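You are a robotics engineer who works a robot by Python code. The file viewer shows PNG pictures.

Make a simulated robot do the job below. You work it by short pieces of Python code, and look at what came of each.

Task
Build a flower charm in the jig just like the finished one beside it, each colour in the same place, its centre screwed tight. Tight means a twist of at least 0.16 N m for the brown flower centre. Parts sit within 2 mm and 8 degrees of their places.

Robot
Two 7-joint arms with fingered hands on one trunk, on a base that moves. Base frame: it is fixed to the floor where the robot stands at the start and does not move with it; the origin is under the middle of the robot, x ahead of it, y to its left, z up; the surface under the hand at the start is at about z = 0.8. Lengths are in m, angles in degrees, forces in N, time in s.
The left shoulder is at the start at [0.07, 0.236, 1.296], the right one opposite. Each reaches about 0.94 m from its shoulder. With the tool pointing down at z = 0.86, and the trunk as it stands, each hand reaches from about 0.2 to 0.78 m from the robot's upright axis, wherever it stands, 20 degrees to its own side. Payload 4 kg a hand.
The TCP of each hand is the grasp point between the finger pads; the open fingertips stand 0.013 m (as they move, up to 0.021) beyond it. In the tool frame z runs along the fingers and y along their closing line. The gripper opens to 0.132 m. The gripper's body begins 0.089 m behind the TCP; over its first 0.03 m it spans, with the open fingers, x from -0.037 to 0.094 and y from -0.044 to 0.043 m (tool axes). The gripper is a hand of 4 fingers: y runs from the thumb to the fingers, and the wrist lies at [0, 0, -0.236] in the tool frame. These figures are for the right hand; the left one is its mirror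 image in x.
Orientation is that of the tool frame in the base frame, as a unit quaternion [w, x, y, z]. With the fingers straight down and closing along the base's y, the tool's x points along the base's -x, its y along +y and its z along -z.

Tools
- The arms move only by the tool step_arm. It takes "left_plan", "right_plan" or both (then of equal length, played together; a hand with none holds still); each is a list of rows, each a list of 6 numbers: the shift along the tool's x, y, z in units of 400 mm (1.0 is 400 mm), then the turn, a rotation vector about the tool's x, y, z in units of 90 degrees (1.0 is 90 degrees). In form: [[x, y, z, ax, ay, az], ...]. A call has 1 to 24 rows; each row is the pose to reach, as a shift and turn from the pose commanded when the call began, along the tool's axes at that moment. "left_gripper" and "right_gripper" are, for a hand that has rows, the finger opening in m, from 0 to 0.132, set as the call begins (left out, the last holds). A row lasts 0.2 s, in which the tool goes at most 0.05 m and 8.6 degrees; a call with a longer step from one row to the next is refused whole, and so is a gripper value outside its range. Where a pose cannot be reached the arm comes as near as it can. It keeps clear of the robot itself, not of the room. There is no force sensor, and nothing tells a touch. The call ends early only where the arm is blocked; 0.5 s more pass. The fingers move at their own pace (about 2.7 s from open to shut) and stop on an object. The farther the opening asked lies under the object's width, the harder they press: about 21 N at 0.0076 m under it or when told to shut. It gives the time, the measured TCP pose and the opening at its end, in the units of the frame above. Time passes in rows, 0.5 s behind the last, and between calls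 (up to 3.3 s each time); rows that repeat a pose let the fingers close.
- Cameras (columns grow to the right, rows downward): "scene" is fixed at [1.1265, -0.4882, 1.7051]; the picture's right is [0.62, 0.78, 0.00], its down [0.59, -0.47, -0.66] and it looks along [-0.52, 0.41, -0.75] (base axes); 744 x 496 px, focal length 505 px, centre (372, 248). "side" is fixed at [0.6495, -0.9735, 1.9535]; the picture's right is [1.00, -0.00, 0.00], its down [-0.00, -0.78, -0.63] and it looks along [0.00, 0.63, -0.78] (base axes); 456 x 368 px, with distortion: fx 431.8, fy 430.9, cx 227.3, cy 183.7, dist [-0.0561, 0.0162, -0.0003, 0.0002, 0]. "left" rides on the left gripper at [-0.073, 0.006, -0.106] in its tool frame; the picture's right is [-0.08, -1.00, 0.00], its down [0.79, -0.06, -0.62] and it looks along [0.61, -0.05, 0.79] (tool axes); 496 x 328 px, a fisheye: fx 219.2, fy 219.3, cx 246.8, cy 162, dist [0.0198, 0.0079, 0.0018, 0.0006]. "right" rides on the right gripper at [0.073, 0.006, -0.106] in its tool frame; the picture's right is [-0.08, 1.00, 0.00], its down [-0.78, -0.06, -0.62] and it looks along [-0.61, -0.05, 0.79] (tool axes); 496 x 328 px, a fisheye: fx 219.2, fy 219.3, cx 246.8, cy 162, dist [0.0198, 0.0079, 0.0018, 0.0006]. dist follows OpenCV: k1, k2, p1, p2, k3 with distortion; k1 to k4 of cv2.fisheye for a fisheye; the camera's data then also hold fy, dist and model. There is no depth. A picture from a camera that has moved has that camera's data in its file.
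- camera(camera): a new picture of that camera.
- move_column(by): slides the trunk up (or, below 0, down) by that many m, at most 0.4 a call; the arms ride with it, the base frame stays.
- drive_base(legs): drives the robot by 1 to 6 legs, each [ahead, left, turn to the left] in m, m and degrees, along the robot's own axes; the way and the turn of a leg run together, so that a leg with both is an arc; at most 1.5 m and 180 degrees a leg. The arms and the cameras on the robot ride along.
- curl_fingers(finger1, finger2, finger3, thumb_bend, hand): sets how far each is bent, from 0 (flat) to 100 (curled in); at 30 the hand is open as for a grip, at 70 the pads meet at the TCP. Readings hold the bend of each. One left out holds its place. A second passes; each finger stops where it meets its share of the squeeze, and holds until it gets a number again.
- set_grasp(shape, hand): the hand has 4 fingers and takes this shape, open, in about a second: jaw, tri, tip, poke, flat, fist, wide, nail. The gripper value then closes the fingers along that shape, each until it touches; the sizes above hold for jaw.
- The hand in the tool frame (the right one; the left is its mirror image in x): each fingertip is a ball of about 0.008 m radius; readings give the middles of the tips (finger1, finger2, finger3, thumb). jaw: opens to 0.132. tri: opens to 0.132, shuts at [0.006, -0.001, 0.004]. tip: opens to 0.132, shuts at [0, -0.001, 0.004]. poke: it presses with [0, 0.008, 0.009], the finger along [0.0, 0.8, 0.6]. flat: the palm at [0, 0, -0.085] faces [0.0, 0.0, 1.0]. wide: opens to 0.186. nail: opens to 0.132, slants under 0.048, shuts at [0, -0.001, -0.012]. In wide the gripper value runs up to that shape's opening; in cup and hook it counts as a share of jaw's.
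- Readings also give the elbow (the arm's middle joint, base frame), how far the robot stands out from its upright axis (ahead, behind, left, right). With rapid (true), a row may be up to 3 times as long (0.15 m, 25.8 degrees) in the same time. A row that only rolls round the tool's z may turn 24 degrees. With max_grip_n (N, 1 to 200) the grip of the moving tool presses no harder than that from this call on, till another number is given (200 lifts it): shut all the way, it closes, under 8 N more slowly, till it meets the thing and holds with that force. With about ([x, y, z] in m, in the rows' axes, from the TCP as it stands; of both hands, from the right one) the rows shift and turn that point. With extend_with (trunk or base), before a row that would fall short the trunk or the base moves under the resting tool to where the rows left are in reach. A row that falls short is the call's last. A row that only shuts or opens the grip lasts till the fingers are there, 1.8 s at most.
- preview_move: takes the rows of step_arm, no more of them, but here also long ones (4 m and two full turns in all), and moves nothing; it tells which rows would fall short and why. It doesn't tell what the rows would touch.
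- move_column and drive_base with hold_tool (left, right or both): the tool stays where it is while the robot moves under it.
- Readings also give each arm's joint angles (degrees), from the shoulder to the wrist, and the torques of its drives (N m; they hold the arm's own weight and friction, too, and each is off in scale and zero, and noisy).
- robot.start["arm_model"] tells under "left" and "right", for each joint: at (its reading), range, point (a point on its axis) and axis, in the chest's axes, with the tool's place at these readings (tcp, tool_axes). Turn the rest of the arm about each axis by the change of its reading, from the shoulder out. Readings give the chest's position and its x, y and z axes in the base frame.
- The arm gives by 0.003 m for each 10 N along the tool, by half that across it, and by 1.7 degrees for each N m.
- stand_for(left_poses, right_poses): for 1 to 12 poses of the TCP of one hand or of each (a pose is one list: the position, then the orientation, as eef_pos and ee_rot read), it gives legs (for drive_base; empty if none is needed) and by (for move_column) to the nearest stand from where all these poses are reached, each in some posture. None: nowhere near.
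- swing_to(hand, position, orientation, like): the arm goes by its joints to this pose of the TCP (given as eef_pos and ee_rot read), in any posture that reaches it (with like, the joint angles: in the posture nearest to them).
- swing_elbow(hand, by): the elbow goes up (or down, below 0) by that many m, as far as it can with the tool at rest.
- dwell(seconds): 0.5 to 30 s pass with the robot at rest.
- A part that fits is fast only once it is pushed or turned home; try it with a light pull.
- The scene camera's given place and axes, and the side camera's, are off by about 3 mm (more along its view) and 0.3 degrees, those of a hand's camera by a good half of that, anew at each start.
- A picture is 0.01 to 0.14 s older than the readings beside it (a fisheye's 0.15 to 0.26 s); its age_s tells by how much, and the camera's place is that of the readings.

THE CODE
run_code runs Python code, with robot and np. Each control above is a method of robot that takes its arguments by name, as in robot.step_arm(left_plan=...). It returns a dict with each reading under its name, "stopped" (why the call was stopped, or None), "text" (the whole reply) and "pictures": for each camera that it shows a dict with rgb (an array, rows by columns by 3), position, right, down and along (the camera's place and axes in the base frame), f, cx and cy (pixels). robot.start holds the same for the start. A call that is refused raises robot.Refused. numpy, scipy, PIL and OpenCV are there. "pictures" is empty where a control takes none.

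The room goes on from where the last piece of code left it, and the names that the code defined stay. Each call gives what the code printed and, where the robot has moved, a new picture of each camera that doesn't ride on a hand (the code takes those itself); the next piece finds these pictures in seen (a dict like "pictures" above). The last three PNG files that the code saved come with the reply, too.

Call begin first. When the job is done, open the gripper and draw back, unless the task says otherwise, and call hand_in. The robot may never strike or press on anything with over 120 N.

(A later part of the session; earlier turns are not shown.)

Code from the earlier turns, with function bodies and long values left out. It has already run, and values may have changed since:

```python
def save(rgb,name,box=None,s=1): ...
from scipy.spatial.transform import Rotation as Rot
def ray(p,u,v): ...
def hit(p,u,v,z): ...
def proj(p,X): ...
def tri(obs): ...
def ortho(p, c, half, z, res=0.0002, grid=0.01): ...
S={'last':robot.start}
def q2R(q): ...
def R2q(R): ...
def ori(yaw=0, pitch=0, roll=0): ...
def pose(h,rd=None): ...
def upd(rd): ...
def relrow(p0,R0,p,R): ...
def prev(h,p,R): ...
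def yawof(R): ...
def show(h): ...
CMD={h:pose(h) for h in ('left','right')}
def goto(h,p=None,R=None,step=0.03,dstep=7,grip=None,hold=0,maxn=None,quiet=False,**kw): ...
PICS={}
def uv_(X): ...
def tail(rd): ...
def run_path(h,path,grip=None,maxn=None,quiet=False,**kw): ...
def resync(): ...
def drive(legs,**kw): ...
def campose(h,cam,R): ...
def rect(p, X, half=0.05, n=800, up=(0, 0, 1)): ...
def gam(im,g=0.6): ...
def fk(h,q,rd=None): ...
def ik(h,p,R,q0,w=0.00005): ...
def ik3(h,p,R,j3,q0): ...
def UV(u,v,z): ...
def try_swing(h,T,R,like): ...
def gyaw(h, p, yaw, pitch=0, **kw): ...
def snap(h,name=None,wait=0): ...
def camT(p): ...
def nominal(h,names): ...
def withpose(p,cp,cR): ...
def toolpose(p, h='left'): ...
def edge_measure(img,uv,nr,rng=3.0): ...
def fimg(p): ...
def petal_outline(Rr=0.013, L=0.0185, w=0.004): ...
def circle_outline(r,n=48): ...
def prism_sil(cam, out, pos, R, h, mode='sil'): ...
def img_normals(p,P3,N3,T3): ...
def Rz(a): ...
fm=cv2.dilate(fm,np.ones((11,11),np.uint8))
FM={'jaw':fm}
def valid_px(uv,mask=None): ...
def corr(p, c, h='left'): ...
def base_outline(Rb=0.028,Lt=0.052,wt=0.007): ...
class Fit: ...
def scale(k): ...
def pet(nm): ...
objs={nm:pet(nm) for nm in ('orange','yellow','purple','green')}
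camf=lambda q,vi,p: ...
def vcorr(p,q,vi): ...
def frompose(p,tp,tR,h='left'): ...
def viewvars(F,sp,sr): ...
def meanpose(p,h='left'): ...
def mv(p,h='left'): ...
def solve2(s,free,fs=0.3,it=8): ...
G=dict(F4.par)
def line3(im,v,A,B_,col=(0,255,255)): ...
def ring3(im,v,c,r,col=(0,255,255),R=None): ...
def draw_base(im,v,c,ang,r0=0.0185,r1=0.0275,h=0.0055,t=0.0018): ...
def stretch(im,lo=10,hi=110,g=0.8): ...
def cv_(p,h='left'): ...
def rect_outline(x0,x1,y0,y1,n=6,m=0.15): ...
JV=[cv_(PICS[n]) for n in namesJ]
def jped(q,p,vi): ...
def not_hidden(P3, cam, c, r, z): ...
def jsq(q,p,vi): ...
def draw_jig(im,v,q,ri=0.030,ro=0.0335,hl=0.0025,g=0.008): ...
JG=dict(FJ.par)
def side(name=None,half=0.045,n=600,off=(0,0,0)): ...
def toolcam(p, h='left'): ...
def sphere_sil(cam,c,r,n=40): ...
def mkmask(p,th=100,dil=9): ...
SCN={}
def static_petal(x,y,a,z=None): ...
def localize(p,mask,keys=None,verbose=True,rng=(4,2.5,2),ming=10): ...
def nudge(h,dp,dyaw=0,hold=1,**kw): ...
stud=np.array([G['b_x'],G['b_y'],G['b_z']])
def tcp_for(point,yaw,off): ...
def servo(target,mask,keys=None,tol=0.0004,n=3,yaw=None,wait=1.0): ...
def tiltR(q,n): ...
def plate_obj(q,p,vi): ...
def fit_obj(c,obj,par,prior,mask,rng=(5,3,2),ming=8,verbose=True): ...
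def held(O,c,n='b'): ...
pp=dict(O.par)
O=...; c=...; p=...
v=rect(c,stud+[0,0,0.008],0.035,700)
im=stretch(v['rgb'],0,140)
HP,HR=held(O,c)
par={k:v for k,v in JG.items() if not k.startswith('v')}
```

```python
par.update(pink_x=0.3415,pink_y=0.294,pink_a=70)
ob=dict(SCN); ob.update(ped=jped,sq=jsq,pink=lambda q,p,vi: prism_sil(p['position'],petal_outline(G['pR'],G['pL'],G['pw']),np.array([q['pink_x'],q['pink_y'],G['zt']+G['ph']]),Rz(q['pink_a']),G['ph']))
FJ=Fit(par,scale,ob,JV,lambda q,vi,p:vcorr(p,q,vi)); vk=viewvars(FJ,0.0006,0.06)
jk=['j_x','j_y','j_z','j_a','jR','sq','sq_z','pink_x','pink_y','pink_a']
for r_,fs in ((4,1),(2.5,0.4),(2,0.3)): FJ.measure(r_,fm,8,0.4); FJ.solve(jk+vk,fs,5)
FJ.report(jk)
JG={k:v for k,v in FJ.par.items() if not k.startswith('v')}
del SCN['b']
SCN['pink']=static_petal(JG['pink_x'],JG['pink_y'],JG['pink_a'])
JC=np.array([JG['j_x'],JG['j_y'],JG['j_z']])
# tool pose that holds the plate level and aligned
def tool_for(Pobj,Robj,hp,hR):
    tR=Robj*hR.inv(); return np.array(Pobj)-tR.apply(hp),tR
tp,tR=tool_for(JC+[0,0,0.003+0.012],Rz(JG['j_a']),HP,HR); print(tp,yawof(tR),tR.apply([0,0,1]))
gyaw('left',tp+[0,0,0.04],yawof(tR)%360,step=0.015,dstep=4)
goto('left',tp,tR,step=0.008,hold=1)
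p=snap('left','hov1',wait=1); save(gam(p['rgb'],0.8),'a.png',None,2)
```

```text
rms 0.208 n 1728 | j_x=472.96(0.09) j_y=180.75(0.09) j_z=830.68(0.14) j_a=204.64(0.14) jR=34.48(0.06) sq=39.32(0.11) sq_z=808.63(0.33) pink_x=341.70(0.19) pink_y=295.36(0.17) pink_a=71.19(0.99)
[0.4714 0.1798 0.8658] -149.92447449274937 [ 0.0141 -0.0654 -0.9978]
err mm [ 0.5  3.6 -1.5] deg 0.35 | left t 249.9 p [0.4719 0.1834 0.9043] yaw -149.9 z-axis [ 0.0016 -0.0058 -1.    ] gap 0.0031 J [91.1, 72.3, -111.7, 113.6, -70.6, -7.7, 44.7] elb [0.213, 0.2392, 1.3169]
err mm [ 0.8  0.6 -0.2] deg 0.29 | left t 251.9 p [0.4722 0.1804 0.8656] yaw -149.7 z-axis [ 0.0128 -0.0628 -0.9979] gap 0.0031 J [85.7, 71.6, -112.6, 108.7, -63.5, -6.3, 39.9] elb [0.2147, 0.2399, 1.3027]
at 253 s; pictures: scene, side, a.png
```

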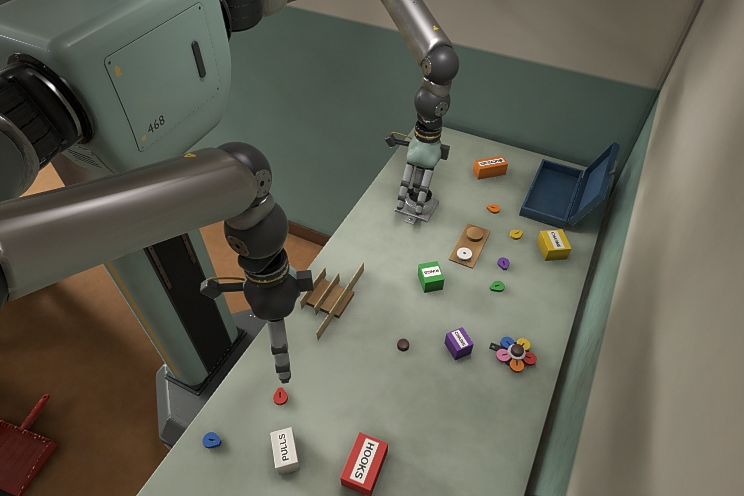

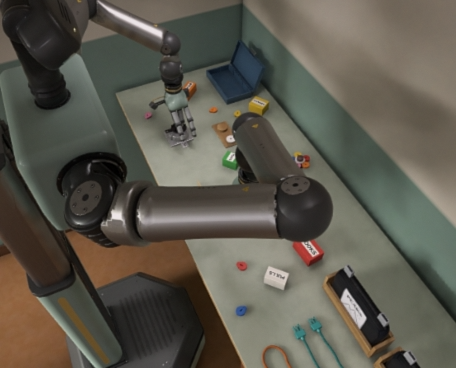

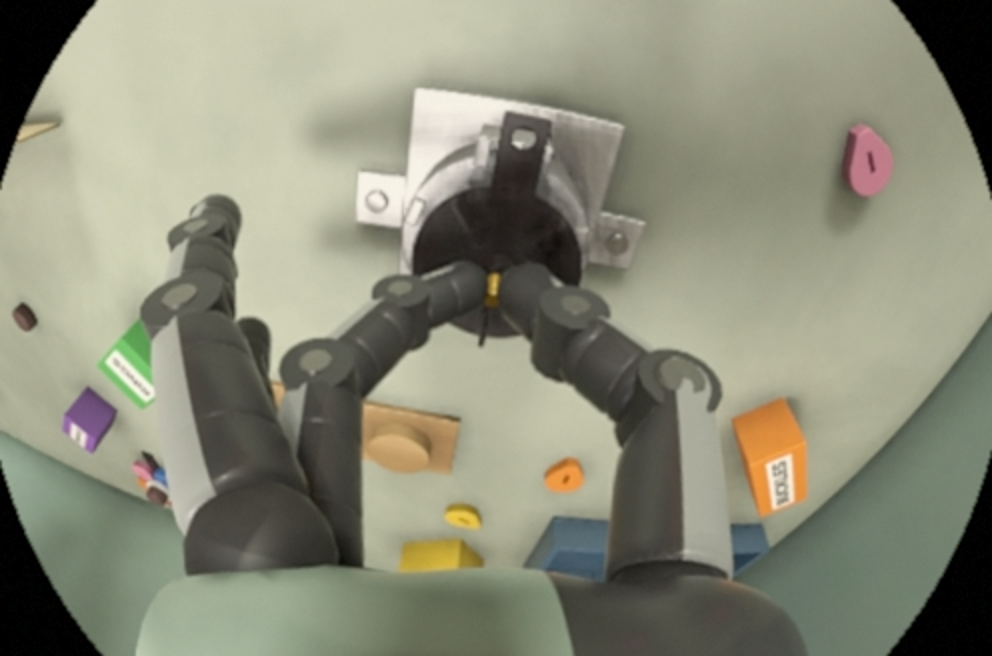

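```python
def jsq2(q,p,vi):
    out=rect_outline(-q['sq'],q['sq'],-q['sq'],q['sq'],16,0.04)
    o=prism_sil(p['position'],out,np.array([q['j_x'],q['j_y'],q['sq_z']]),Rz(q['j_a']),q['sq_z']-G['zt'])
    ok=not_hidden(o[0],p['position'],(q['j_x'],q['j_y']),q.get('occ',0.039),q.get('occz',0.834))&~((abs(out[0][:,0])<0.016))
    return o+(ok,)
def jtabs(q,p,vi):
    P=[];N=[]
    for sg in (1,-1):
        for x,s2 in ((q['tw'],1),(-q['tw'],-1)):
            P.append(np.c_[np.full(5,x),sg*np.linspace(0.046,q['tl']-0.002,5)]); N.append(np.tile([s2,0],(5,1)))
        P.append(np.c_[np.linspace(-0.8,0.8,8)*q['tw'],np.full(8,sg*q['tl'])]); N.append(np.tile([0,sg],(8,1)))
    o=prism_sil(p['position'],(np.vstack(P),np.vstack(N)),np.array([q['j_x'],q['j_y'],q['t_z']]),Rz(q['j_a']),q['t_z']-G['zt'])
    return o+(not_hidden(o[0],p['position'],(q['j_x'],q['j_y']),q.get('occ',0.039)+0.002,q.get('occz',0.834)),)
FJ.objs['sq']=jsq2; FJ.objs['tabs']=jtabs; FJ.objs['b']=lambda q,p,vi: objs['b'](G,p,vi); FJ.par.update(tw=0.011,tl=0.061,t_z=0.8046)
jk2=jk+['tw','tl','t_z']
for r_,fs in ((4,1),(2.5,0.4),(2,0.3)): FJ.measure(r_,fm,8,0.4); FJ.solve(jk2+vk,fs,5)
FJ.report(jk2)
JG={k:v for k,v in FJ.par.items() if not k.startswith('v')}; JC=np.array([JG['j_x'],JG['j_y'],JG['j_z']])
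SCN['pink']=static_petal(JG['pink_x'],JG['pink_y'],JG['pink_a'])
SCN['sq']=lambda q,p,vi: jsq2(JG,p,vi); SCN['tabs']=lambda q,p,vi: jtabs(JG,p,vi)
FM['hold6']=mkmask(PICS['tip6'])|FM['tip14']; FM['hold6'][90:200,60:150]=1
c=localize(p,FM['hold6']); print(c['tool'][0]*1000)
def guess_held(c,hp,hR,n='b'):
    tp,tR=c['tool']; P=tp+tR.apply(hp); R=tR*hR; up=R.apply([0,0,1]); rv=np.degrees(np.cross([0,0,1],up))
    x=(Rot.from_rotvec(rv,degrees=True).inv()*R).apply([1,0,0])
    return {n+'_x':P[0],n+'_y':P[1],n+'_z':P[2],n+'_a':np.degrees(np.arctan2(x[1],x[0]))%360,n+'_rx':rv[0],n+'_ry':rv[1]}
O=fit_obj(c,plate_obj,guess_held(c,HP,HR),dict(b_rx=2,b_ry=2,b_z=0.001),FM['hold6'],rng=(3,2,2)); held(O,c)
save(np.hstack([c['L'].draw(0,JC,0.07,700,0.9),O.draw(0,JC,0.07,700)]),'a.png')
save(np.hstack([FJ.draw(i,JC,0.07,500,0.9) for i in (0,3,5)]),'b.png')
```

```text
rms 0.247 n 2048 | j_x=473.06(0.08) j_y=180.43(0.07) j_z=830.33(0.12) j_a=205.03(0.05) jR=34.46(0.05) sq=37.86(0.08) sq_z=813.85(0.38) pink_x=341.95(0.17) pink_y=294.96(0.16) pink_a=72.14(0.91) tw=11.42(0.07) tl=61.02(0.07) t_z=804.55(0.17)
rms 0.281 n 97 | v0_x=-0.35(0.24) v0_y=0.17(0.21) v0_z=-0.26(0.16) v0_rx=0.00(0.06) v0_ry=0.00(0.06) v0_rz=-0.05(0.04)
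[471.7679 180.9783 865.7225]
rms 0.164 n 45 | b_x=473.42(0.14) b_y=182.08(0.10) b_z=845.19(0.40) b_a=204.39(0.15) b_rx=0.84(0.99) b_ry=-0.09(0.92)
in tool mm [ 2.41 -1.33 20.44] yaw rel -5.74 tilt in tool [-1.67  4.06]
at 253 s; pictures: a.png, b.png
```

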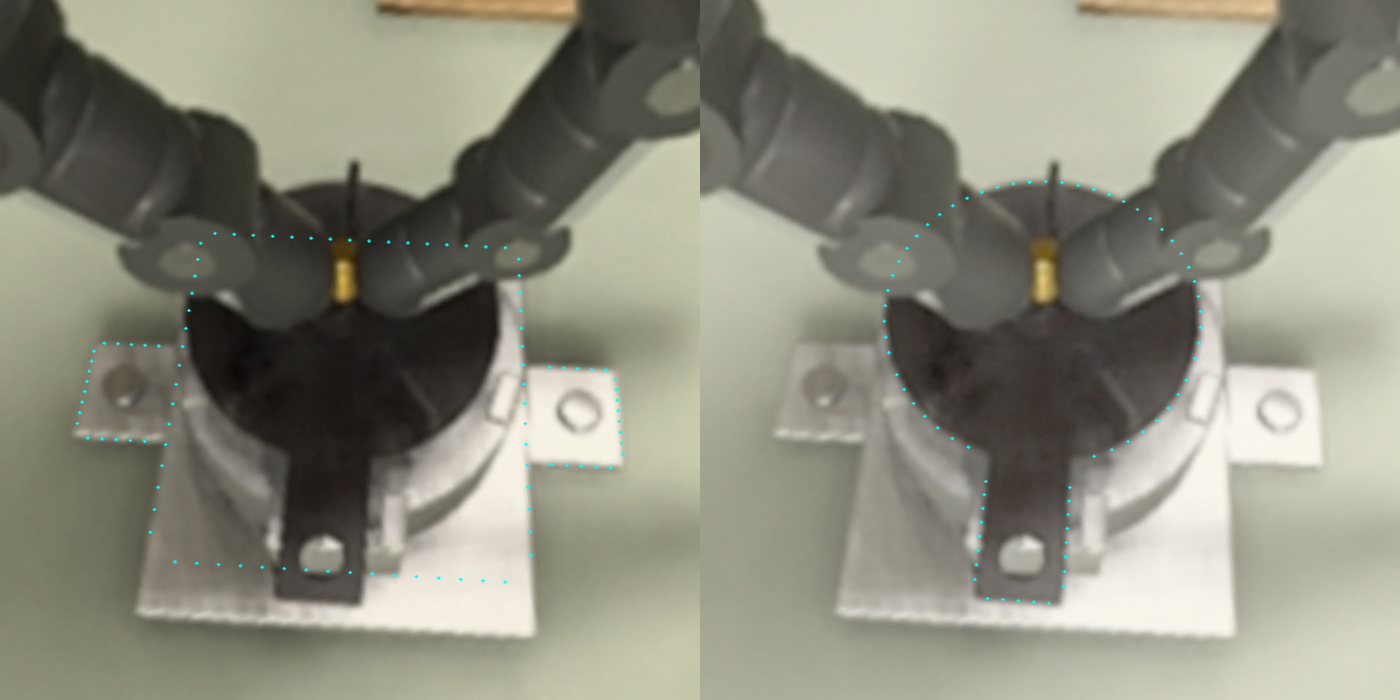

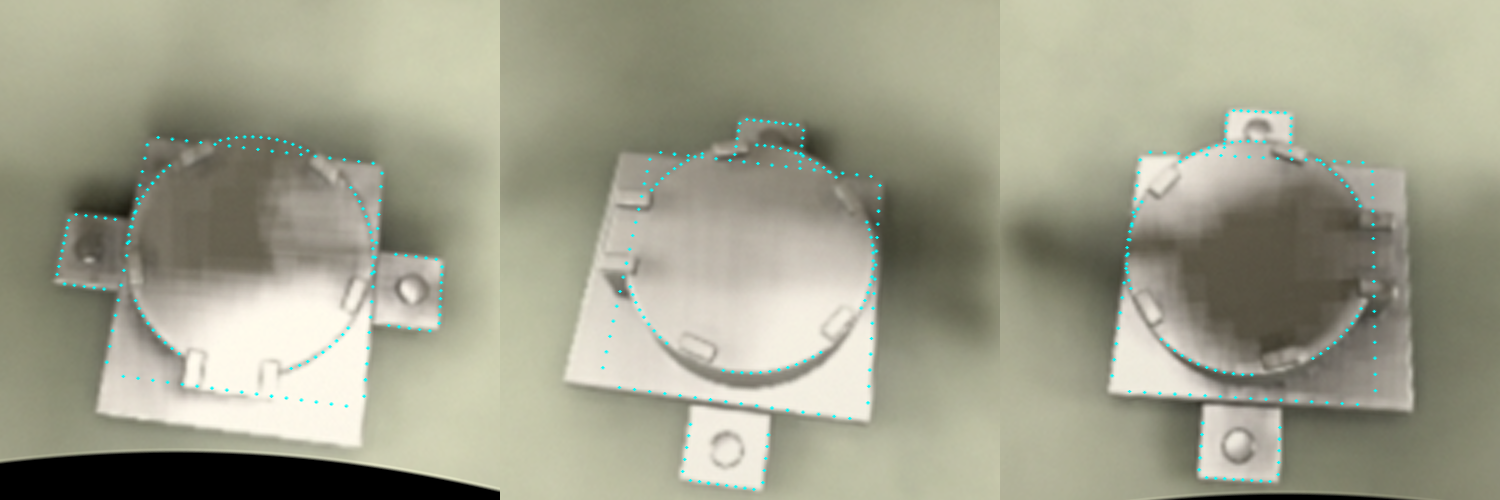

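```python
def jsq2(q,p,vi):
    out=rect_outline(-q['sx0'],q['sx1'],-q['sy'],q['sy'],16,0.04); o0=rect_outline(-0.04,0.05,-0.04,0.04,16,0.04)[0]
    o=prism_sil(p['position'],out,np.array([q['j_x'],q['j_y'],q['sq_z']]),Rz(q['j_a']),q['sq_z']-G['zt'])
    ok=not_hidden(o[0],p['position'],(q['j_x'],q['j_y']),q.get('occ',0.039),q.get('occz',0.834))&~((abs(o0[:,0])<0.016))
    return o+(ok,)
FJ.objs['sq']=jsq2; FJ.par.update(sx0=0.0393,sx1=0.051,sy=0.0393,sq_z=0.8076)
jk2=[k for k in jk if k!='sq']+['tw','tl','t_z','sx0','sx1','sy']
for r_,fs in ((5,1),(2.5,0.4),(2,0.3)): FJ.measure(r_,fm,8,0.4); FJ.solve(jk2+vk,fs,5)
FJ.report(jk2)
JG={k:v for k,v in FJ.par.items() if not k.startswith('v')}; JC=np.array([JG['j_x'],JG['j_y'],JG['j_z']])
SCN['pink']=static_petal(JG['pink_x'],JG['pink_y'],JG['pink_a'])
SCN['sq']=lambda q,p,vi: jsq2(JG,p,vi)
c=localize(p,FM['hold6']); print(c['tool'][0]*1000)
O=fit_obj(c,plate_obj,guess_held(c,HP,HR),dict(b_rx=2,b_ry=2,b_z=0.001),FM['hold6'],rng=(3,2,2)); held(O,c)
save(np.hstack([c['L'].draw(0,JC,0.07,700,0.9),O.draw(0,JC,0.07,700)]),'a.png')
save(np.hstack([FJ.draw(i,JC,0.07,500,0.9) for i in (0,3,5)]),'b.png')
```

```text
rms 0.230 n 2123 | j_x=473.09(0.09) j_y=180.61(0.07) j_z=830.08(0.12) j_a=205.10(0.05) jR=34.39(0.05) sq_z=809.80(0.22) pink_x=342.09(0.16) pink_y=294.80(0.15) pink_a=71.49(0.86) tw=11.30(0.07) tl=60.98(0.07) t_z=804.45(0.17) sx0=37.55(0.11) sx1=49.44(0.08) sy=38.82(0.07)
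rms 0.255 n 113 | v0_x=-0.53(0.22) v0_y=0.17(0.21) v0_z=-0.44(0.15) v0_rx=-0.00(0.06) v0_ry=-0.01(0.06) v0_rz=-0.09(0.04)
[471.6389 180.9296 865.5476]
rms 0.164 n 45 | b_x=473.30(0.14) b_y=182.03(0.10) b_z=845.02(0.40) b_a=204.35(0.15) b_rx=0.84(0.99) b_ry=-0.10(0.92)
in tool mm [ 2.41 -1.33 20.44] yaw rel -5.74 tilt in tool [-1.67  4.06]
at 253 s; pictures: a.png, b.png
```

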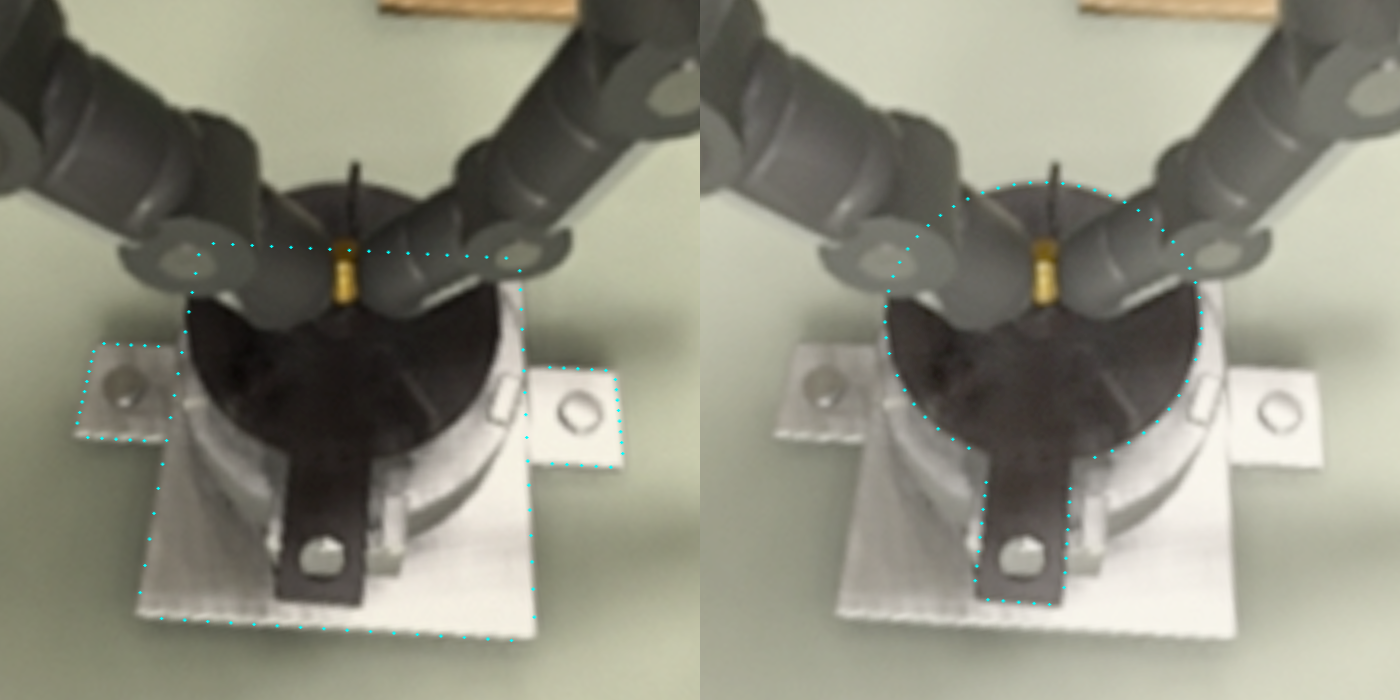

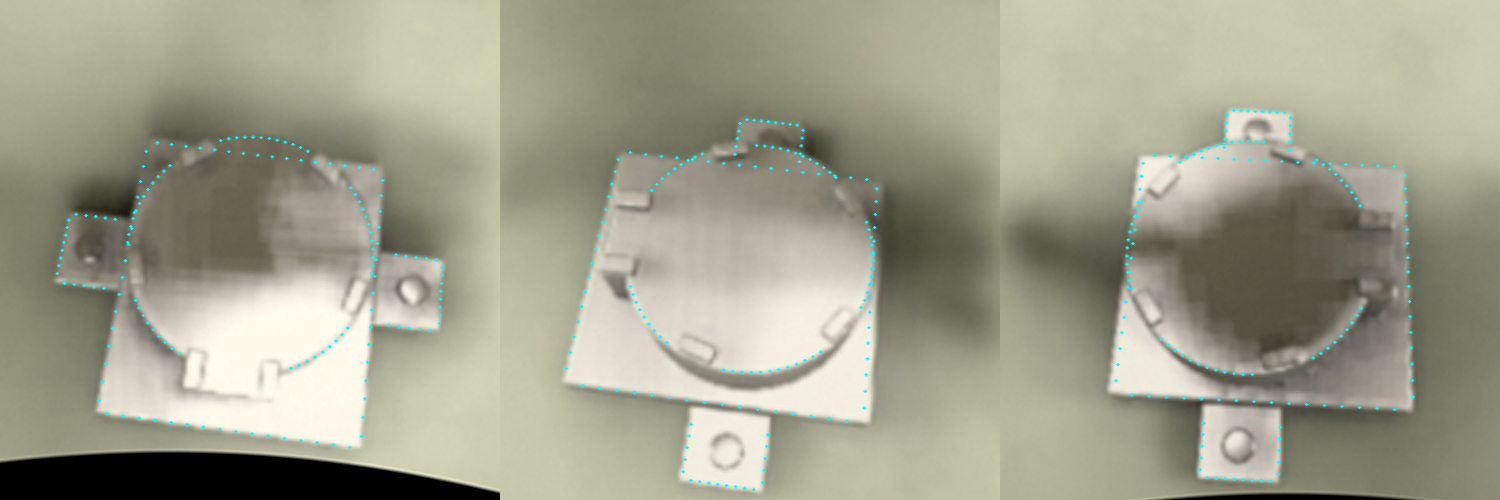

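```python
def delta(dp,dyaw=0,about=None,h='left',step=0.002,hold=1,**kw):
    p0,R0=CMD[h]; Rd=Rz(dyaw)
    p1=p0+np.array(dp)
    if about is not None: a=np.array(about)-pose(h)[0]; p1=p1+a-Rd.apply(a)
    S['yaw_'+h]+=dyaw
    return goto(h,p1,Rd*R0,step=step,hold=hold,quiet=True,**kw)
def meas_plate(wait=0.8):
    global O,c,p
    p=snap('left',wait=wait); c=localize(p,FM['hold6'],verbose=False)
    O=fit_obj(c,plate_obj,guess_held(c,HP,HR),dict(b_rx=2,b_ry=2,b_z=0.001),FM['hold6'],rng=(3,2,2),verbose=False); held(O,c)
    e=np.array([O.par['b_x'],O.par['b_y'],O.par['b_z']])-JC-[0,0,0.003]; ea=O.par['b_a']-JG['j_a']
    print('plate err',np.round(e*1000,2),'ang %.2f tilt %.1f %.1f'%(ea,O.par['b_rx'],O.par['b_ry']),'rms',round(c['L'].rms,2),round(O.rms,2)); return e,ea
HP,HR=held(O,c)
delta([-0.0002,-0.0014,-0.007],0.7,about=JC)
e,ea=meas_plate()
save(np.hstack([c['L'].draw(0,JC,0.06,700,0.9),O.draw(0,JC,0.06,700)]),'a.png')
```

```text
in tool mm [ 2.41 -1.33 20.44] yaw rel -5.74 tilt in tool [-1.67  4.06]
in tool mm [ 2.23 -1.38 20.22] yaw rel -5.64 tilt in tool [-1.53  4.29]
plate err [0.48 0.65 5.25] ang -0.24 tilt 0.8 0.1 rms 0.24 0.26
at 255 s; pictures: scene, side, a.png
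```

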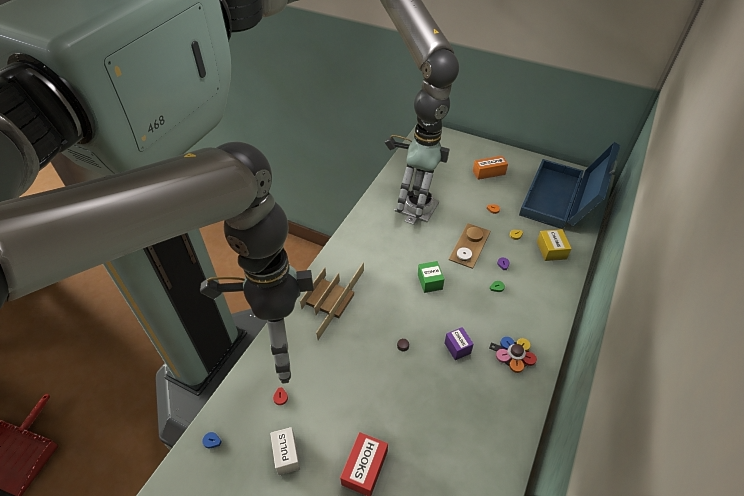

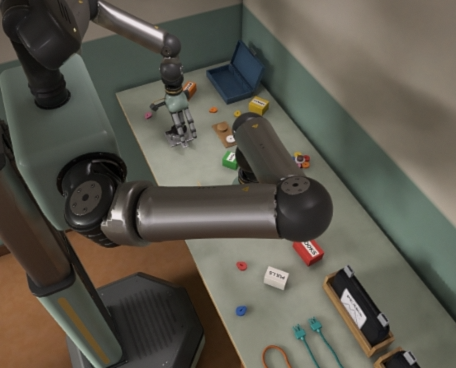

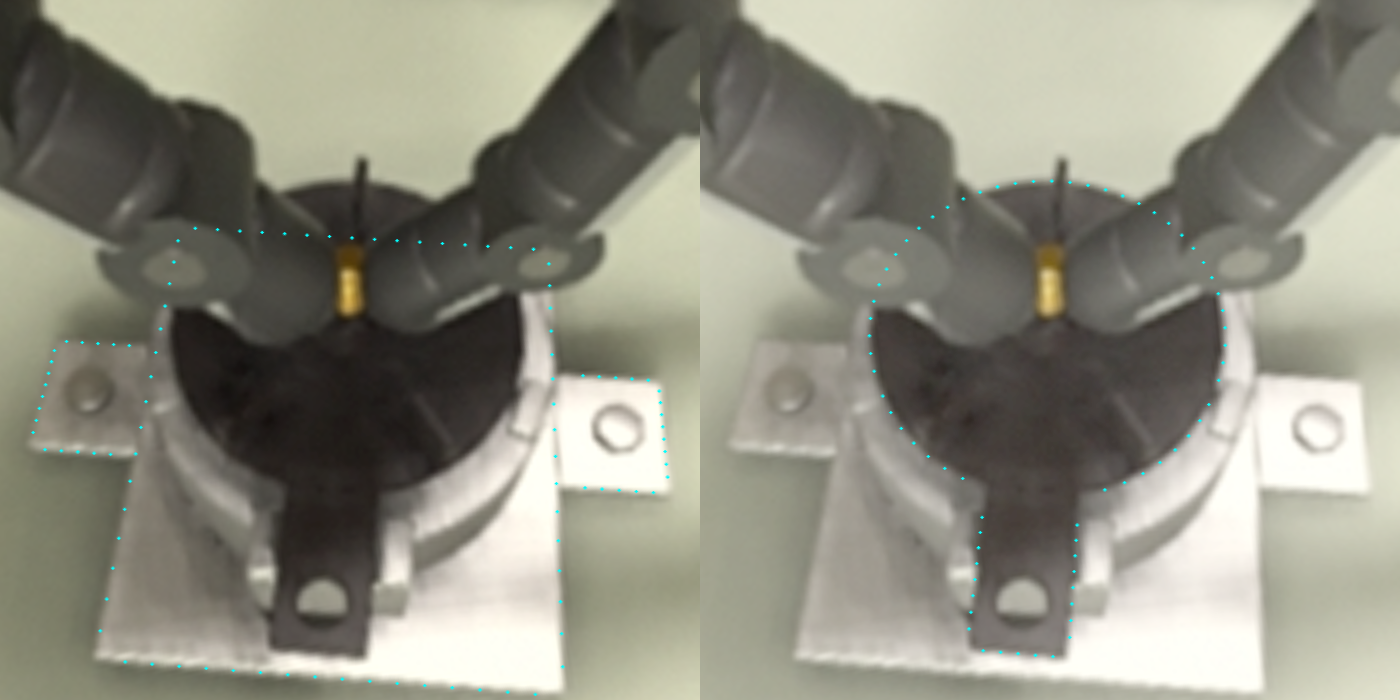

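```python
delta([-0.0005,-0.00065,-0.002],0.2,about=JC,step=0.001)
e,ea=meas_plate()
if np.hypot(e[0],e[1])<0.0006:
    delta([-e[0]*0.5,-e[1]*0.5,-e[2]-0.0005],0,step=0.001); e,ea=meas_plate()
save(np.hstack([gam(rect(c,JC,0.045,700)['rgb'],0.8),O.draw(0,JC,0.045,700)]),'a.png')
```

```text
in tool mm [ 2.22 -1.35 20.1 ] yaw rel -5.83 tilt in tool [-2.12  4.45]
plate err [ 0.75 -0.99  3.81] ang 0.16 tilt 1.2 -0.2 rms 0.3 0.19
at 257 s; pictures: scene, side, a.png
```

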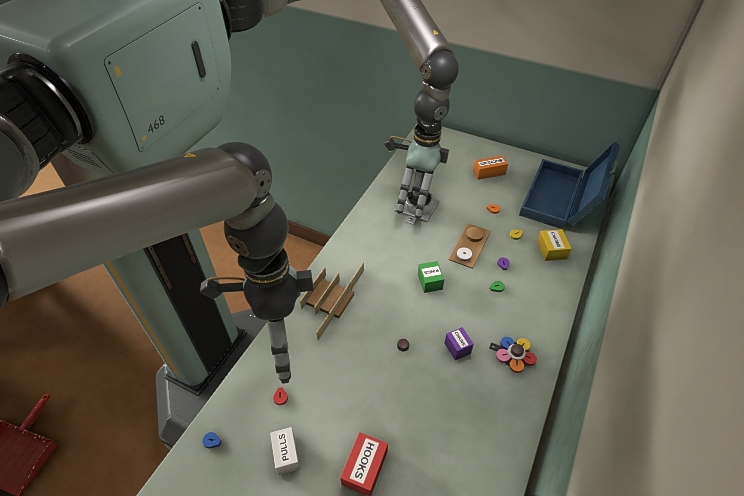

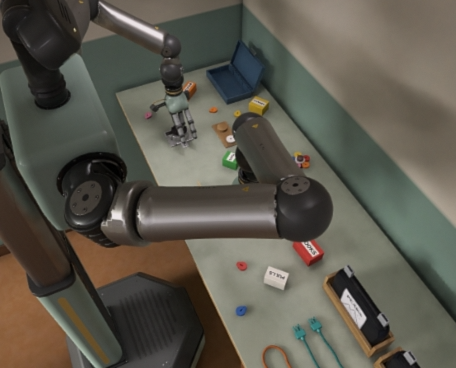

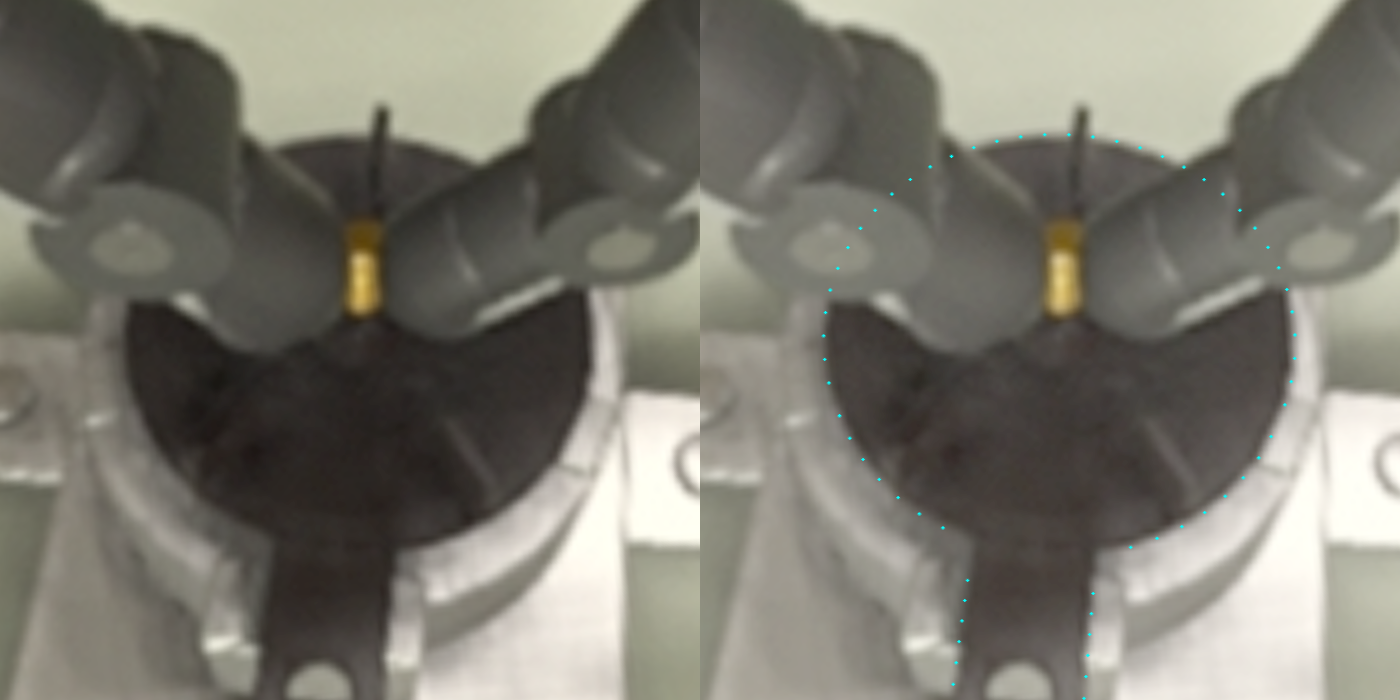

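```python
delta([0,0,0.005],0,step=0.002)
def where(wait=0.6):
    p=snap('left',wait=wait); c=localize(p,FM['hold6'],verbose=False,rng=(3,2)); return c['tool']
P0=CMD['left'][0].copy(); log=[]
seq=[(0,0,0)]+[(x,0,0) for x in (0.5,1,1.5,2,1.5,1,0.5,0,-0.5,-1,-0.5,0)]+[(0,y,0) for y in (0.5,1,1.5,2,1.5,1,0.5,0,-0.5,-1,-0.5,0)]+[(0,0,z) for z in (0.5,1,1.5,2,1.5,1,0.5,0,-0.5,-1)]
for d in seq:
    goto('left',P0+np.array(d)/1000,None,hold=1,quiet=True); t,R_=where()
    print(d,'err',np.round((t-CMD['left'][0])*1000,2),'pos',np.round((t-P0)*1000,2),np.round((R_*CMD['left'][1].inv()).as_rotvec(degrees=True),2))
```

```text
(0, 0, 0) err [1.44 1.78 0.09] pos [1.44 1.78 0.09] [0.04 0.13 0.07]
(0.5, 0, 0) err [1.74 1.47 1.04] pos [2.24 1.47 1.04] [0.01 0.14 0.08]
(1, 0, 0) err [1.2  1.5  0.97] pos [2.2  1.5  0.97] [0.02 0.15 0.09]
(1.5, 0, 0) err [1.53 1.48 0.59] pos [3.03 1.48 0.59] [0.03 0.2  0.11]
(2, 0, 0) err [1.5  1.5  0.43] pos [3.5  1.5  0.43] [0.06 0.08 0.09]
(1.5, 0, 0) err [1.94 1.89 0.07] pos [3.44 1.89 0.07] [0.09 0.11 0.1 ]
(1, 0, 0) err [2.46 1.85 0.15] pos [3.46 1.85 0.15] [0.09 0.11 0.09]
(0.5, 0, 0) err [2.24 1.33 0.11] pos [2.74 1.33 0.11] [0.05 0.14 0.07]
(0, 0, 0) err [ 1.91  2.45 -0.06] pos [ 1.91  2.45 -0.06] [-0.02  0.17  0.11]
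(-0.5, 0, 0) err [1.71 1.78 0.94] pos [1.21 1.78 0.94] [0.05 0.1  0.08]
(-1, 0, 0) err [2.13 2.17 0.59] pos [1.13 2.17 0.59] [0.07 0.13 0.1 ]
(-0.5, 0, 0) err [1.64 2.14 0.65] pos [1.14 2.14 0.65] [0.07 0.12 0.09]
(0, 0, 0) err [1.9  1.8  0.55] pos [1.9  1.8  0.55] [0.03 0.16 0.08]
(0, 0.5, 0) err [1.79 1.64 0.38] pos [1.79 2.14 0.38] [0.03 0.16 0.08]
(0, 1, 0) err [1.76 1.41 0.12] pos [1.76 2.41 0.12] [0.08 0.18 0.1 ]
(0, 1.5, 0) err [ 2.38  1.99 -0.01] pos [ 2.38  3.49 -0.01] [0.03 0.21 0.08]
(0, 2, 0) err [ 2.3   1.82 -0.16] pos [ 2.3   3.82 -0.16] [0.03 0.22 0.1 ]
(0, 1.5, 0) err [ 1.47  1.87 -0.19] pos [ 1.47  3.37 -0.19] [-0.    0.18  0.1 ]
(0, 1, 0) err [ 1.58  1.23 -0.39] pos [ 1.58  2.23 -0.39] [0.02 0.16 0.09]
(0, 0.5, 0) err [0.98 1.25 0.44] pos [0.98 1.75 0.44] [0.05 0.19 0.09]
(0, 0, 0) err [1.62 1.39 0.36] pos [1.62 1.39 0.36] [0.07 0.12 0.09]
(0, -0.5, 0) err [ 1.03  1.5  -0.04] pos [ 1.03  1.   -0.04] [0.05 0.24 0.11]
(0, -1, 0) err [1.6  1.54 0.13] pos [1.6  0.54 0.13] [0.03 0.12 0.06]
(0, -0.5, 0) err [1.58 1.07 0.18] pos [1.58 0.57 0.18] [0.04 0.11 0.06]
(0, 0, 0) err [1.61 0.6  0.15] pos [1.61 0.6  0.15] [0.04 0.12 0.07]
(0, 0, 0.5) err [ 1.51  0.87 -0.57] pos [ 1.51  0.87 -0.07] [0.05 0.13 0.06]
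(0, 0, 1) err [ 2.39  0.75 -0.25] pos [2.39 0.75 0.75] [0.02 0.17 0.11]
(0, 0, 1.5) err [ 2.36  0.77 -0.79] pos [2.36 0.77 0.71] [0.02 0.18 0.11]
(0, 0, 2) err [ 2.18  1.   -0.29] pos [2.18 1.   1.71] [0.08 0.08 0.09]
(0, 0, 1.5) err [2.08 1.21 0.24] pos [2.08 1.21 1.74] [0.06 0.06 0.06]
(0, 0, 1) err [2.14 1.23 0.71] pos [2.14 1.23 1.71] [0.07 0.06 0.06]
(0, 0, 0.5) err [ 2.27  1.57 -0.15] pos [2.27 1.57 0.35] [0.03 0.2  0.1 ]
(0, 0, 0) err [1.51 1.   0.21] pos [1.51 1.   0.21] [0.09 0.14 0.08]
(0, 0, -0.5) err [ 2.09  1.14 -0.59] pos [ 2.09  1.14 -1.09] [0.02 0.18 0.11]
(0, 0, -1) err [ 2.24  1.27 -0.15] pos [ 2.24  1.27 -1.15] [0.04 0.2  0.14]
at 297 s; pictures: scene, side
```

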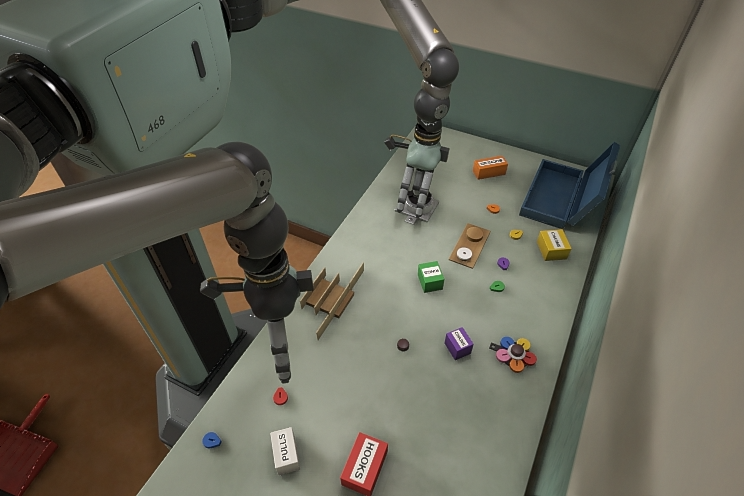

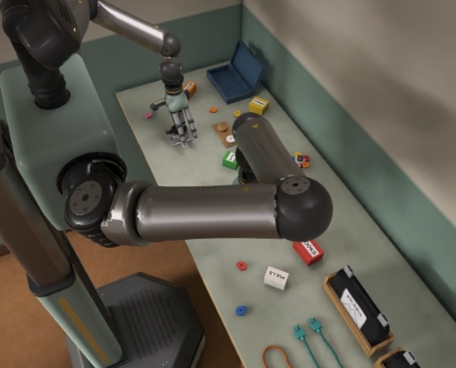

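```python
OFF=np.array([1.8,1.45,0.15])/1000
e,ea=meas_plate()
want=c['tool'][0]-e   # true tool place with the plate seated
for i in range(4):
    goto('left',want-OFF+[0,0,0.0036]+np.random.randn(3)*0.00015*(i>0),None,step=0.0015,hold=1,quiet=True); e,ea=meas_plate()
    if np.hypot(e[0],e[1])<0.0005: break
goto('left',want-OFF+[0,0,-0.0005],None,step=0.001,hold=1,quiet=True); e,ea=meas_plate()
save(np.hstack([gam(rect(c,JC,0.045,700)['rgb'],0.8),O.draw(0,JC,0.045,700)]),'a.png')
```

```text
in tool mm [ 2.46 -1.18 19.91] yaw rel -5.77 tilt in tool [-1.69  5.32]
plate err [ 1.51 -0.7   7.6 ] ang 0.24 tilt 1.7 0.6 rms 0.27 0.18
in tool mm [ 2.32 -1.18 19.64] yaw rel -5.66 tilt in tool [-1.55  5.1 ]
plate err [0.35 0.41 3.87] ang 0.32 tilt 1.5 0.6 rms 0.28 0.3
in tool mm [ 2.33 -1.75 19.97] yaw rel -5.69 tilt in tool [-1.97  5.2 ]
plate err [-0.62  0.41  3.38] ang 0.30 tilt 1.8 0.3 rms 0.26 0.17
in tool mm [ 2.31 -1.76 19.9 ] yaw rel -5.64 tilt in tool [-2.13  4.89]
plate err [-0.59  0.4   3.53] ang 0.35 tilt 1.6 0.0 rms 0.24 0.15
in tool mm [ 2.31 -1.73 19.89] yaw rel -5.70 tilt in tool [-1.96  5.1 ]
plate err [-0.58  0.38  3.54] ang 0.30 tilt 1.7 0.3 rms 0.24 0.2
in tool mm [ 2.23 -1.59 19.73] yaw rel -5.67 tilt in tool [-1.31  3.75]
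plate err [-0.31 -0.17  0.3 ] ang 0.29 tilt 0.2 0.1 rms 0.26 0.23
at 305 s; pictures: scene, side, a.png
```

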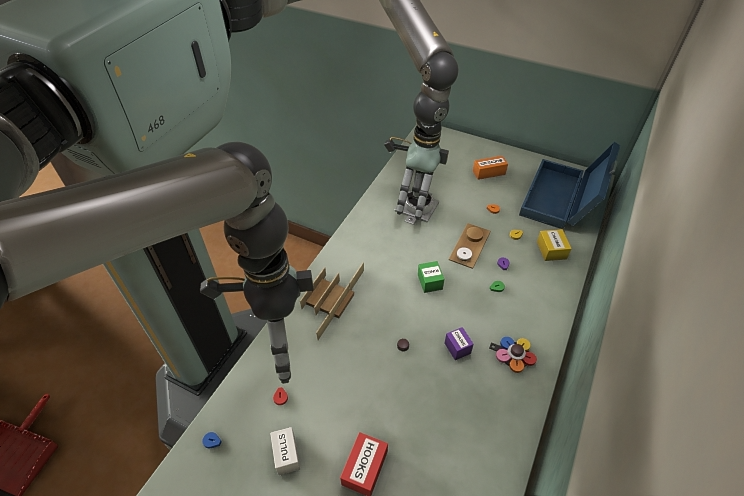

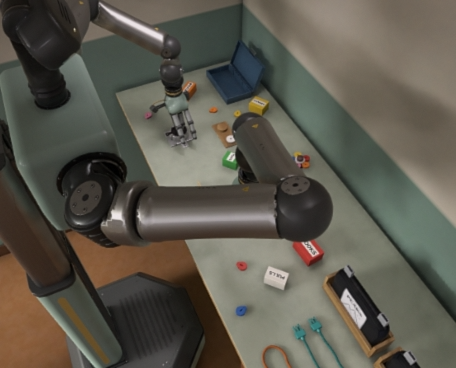

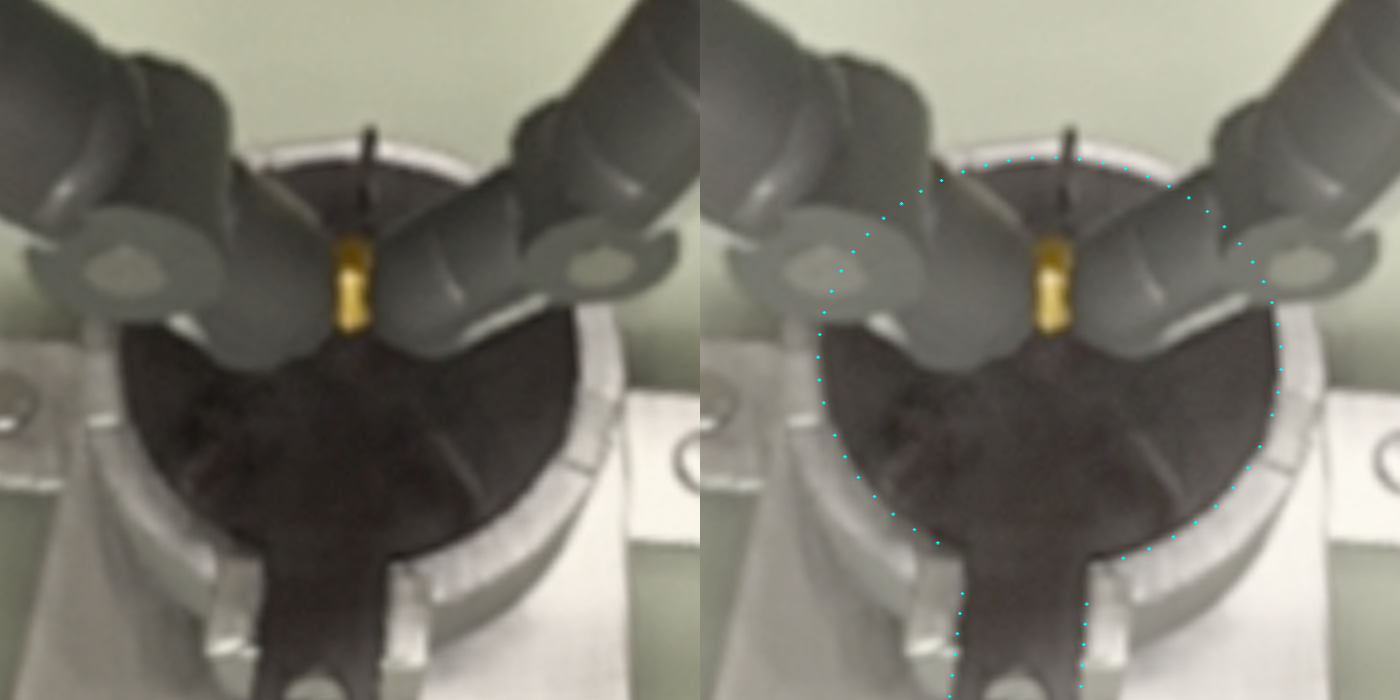

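```python
delta([0,0,-0.001],step=0.001); e,ea=meas_plate()
delta([0,0,0.0008],step=0.001)
rd=goto('left',grip=0.0105,hold=6,quiet=True); print(rd['left_finger_gap'])
delta([0,0,0.02],step=0.003)
gyaw('left',JC+[0,0,0.06],205,0)
rd=upd(robot.set_grasp(shape='jaw',hand='left'))
ims=[]; namesP=[]
for i,(yaw,pit,z,off) in enumerate([(205,0,0.885,0.03),(250,25,0.885,-0.01),(295,0,0.885,0.01),(150,25,0.885,-0.01),(115,0,0.885,0.02),(25,0,0.885,0.0)]):
    x=ori(yaw).apply([1,0,0]); P=np.array([JC[0],JC[1],z])+off*x
    gyaw('left',P,yaw,pit,quiet=True)
    p=snap('left','jp%d'%i,wait=1.2); namesP.append('jp%d'%i); ims.append(gam(rect(cv_(p),JC,0.05,500)['rgb'],0.7))
save(np.vstack([np.hstack(ims[i:i+3]) for i in (0,3)]),'a.png')
```

```text
in tool mm [ 2.44 -1.79 19.37] yaw rel -5.84 tilt in tool [-1.24  3.61]
plate err [-0.29  0.28 -0.06] ang 0.11 tilt 0.0 0.1 rms 0.27 0.17
0.0108
err mm [1.7 0.1 0.5] deg 0.13 | left t 312.5 p [0.4748 0.1807 0.8906] yaw -154.9 z-axis [ 0.0004 -0.002  -1.    ] gap 0.0108 J [90.3, 71.1, -113.5, 112.3, -68.2, -8.6, 39.2] elb [0.2161, 0.2405, 1.311]
at 337 s; pictures: scene, side, a.png
```

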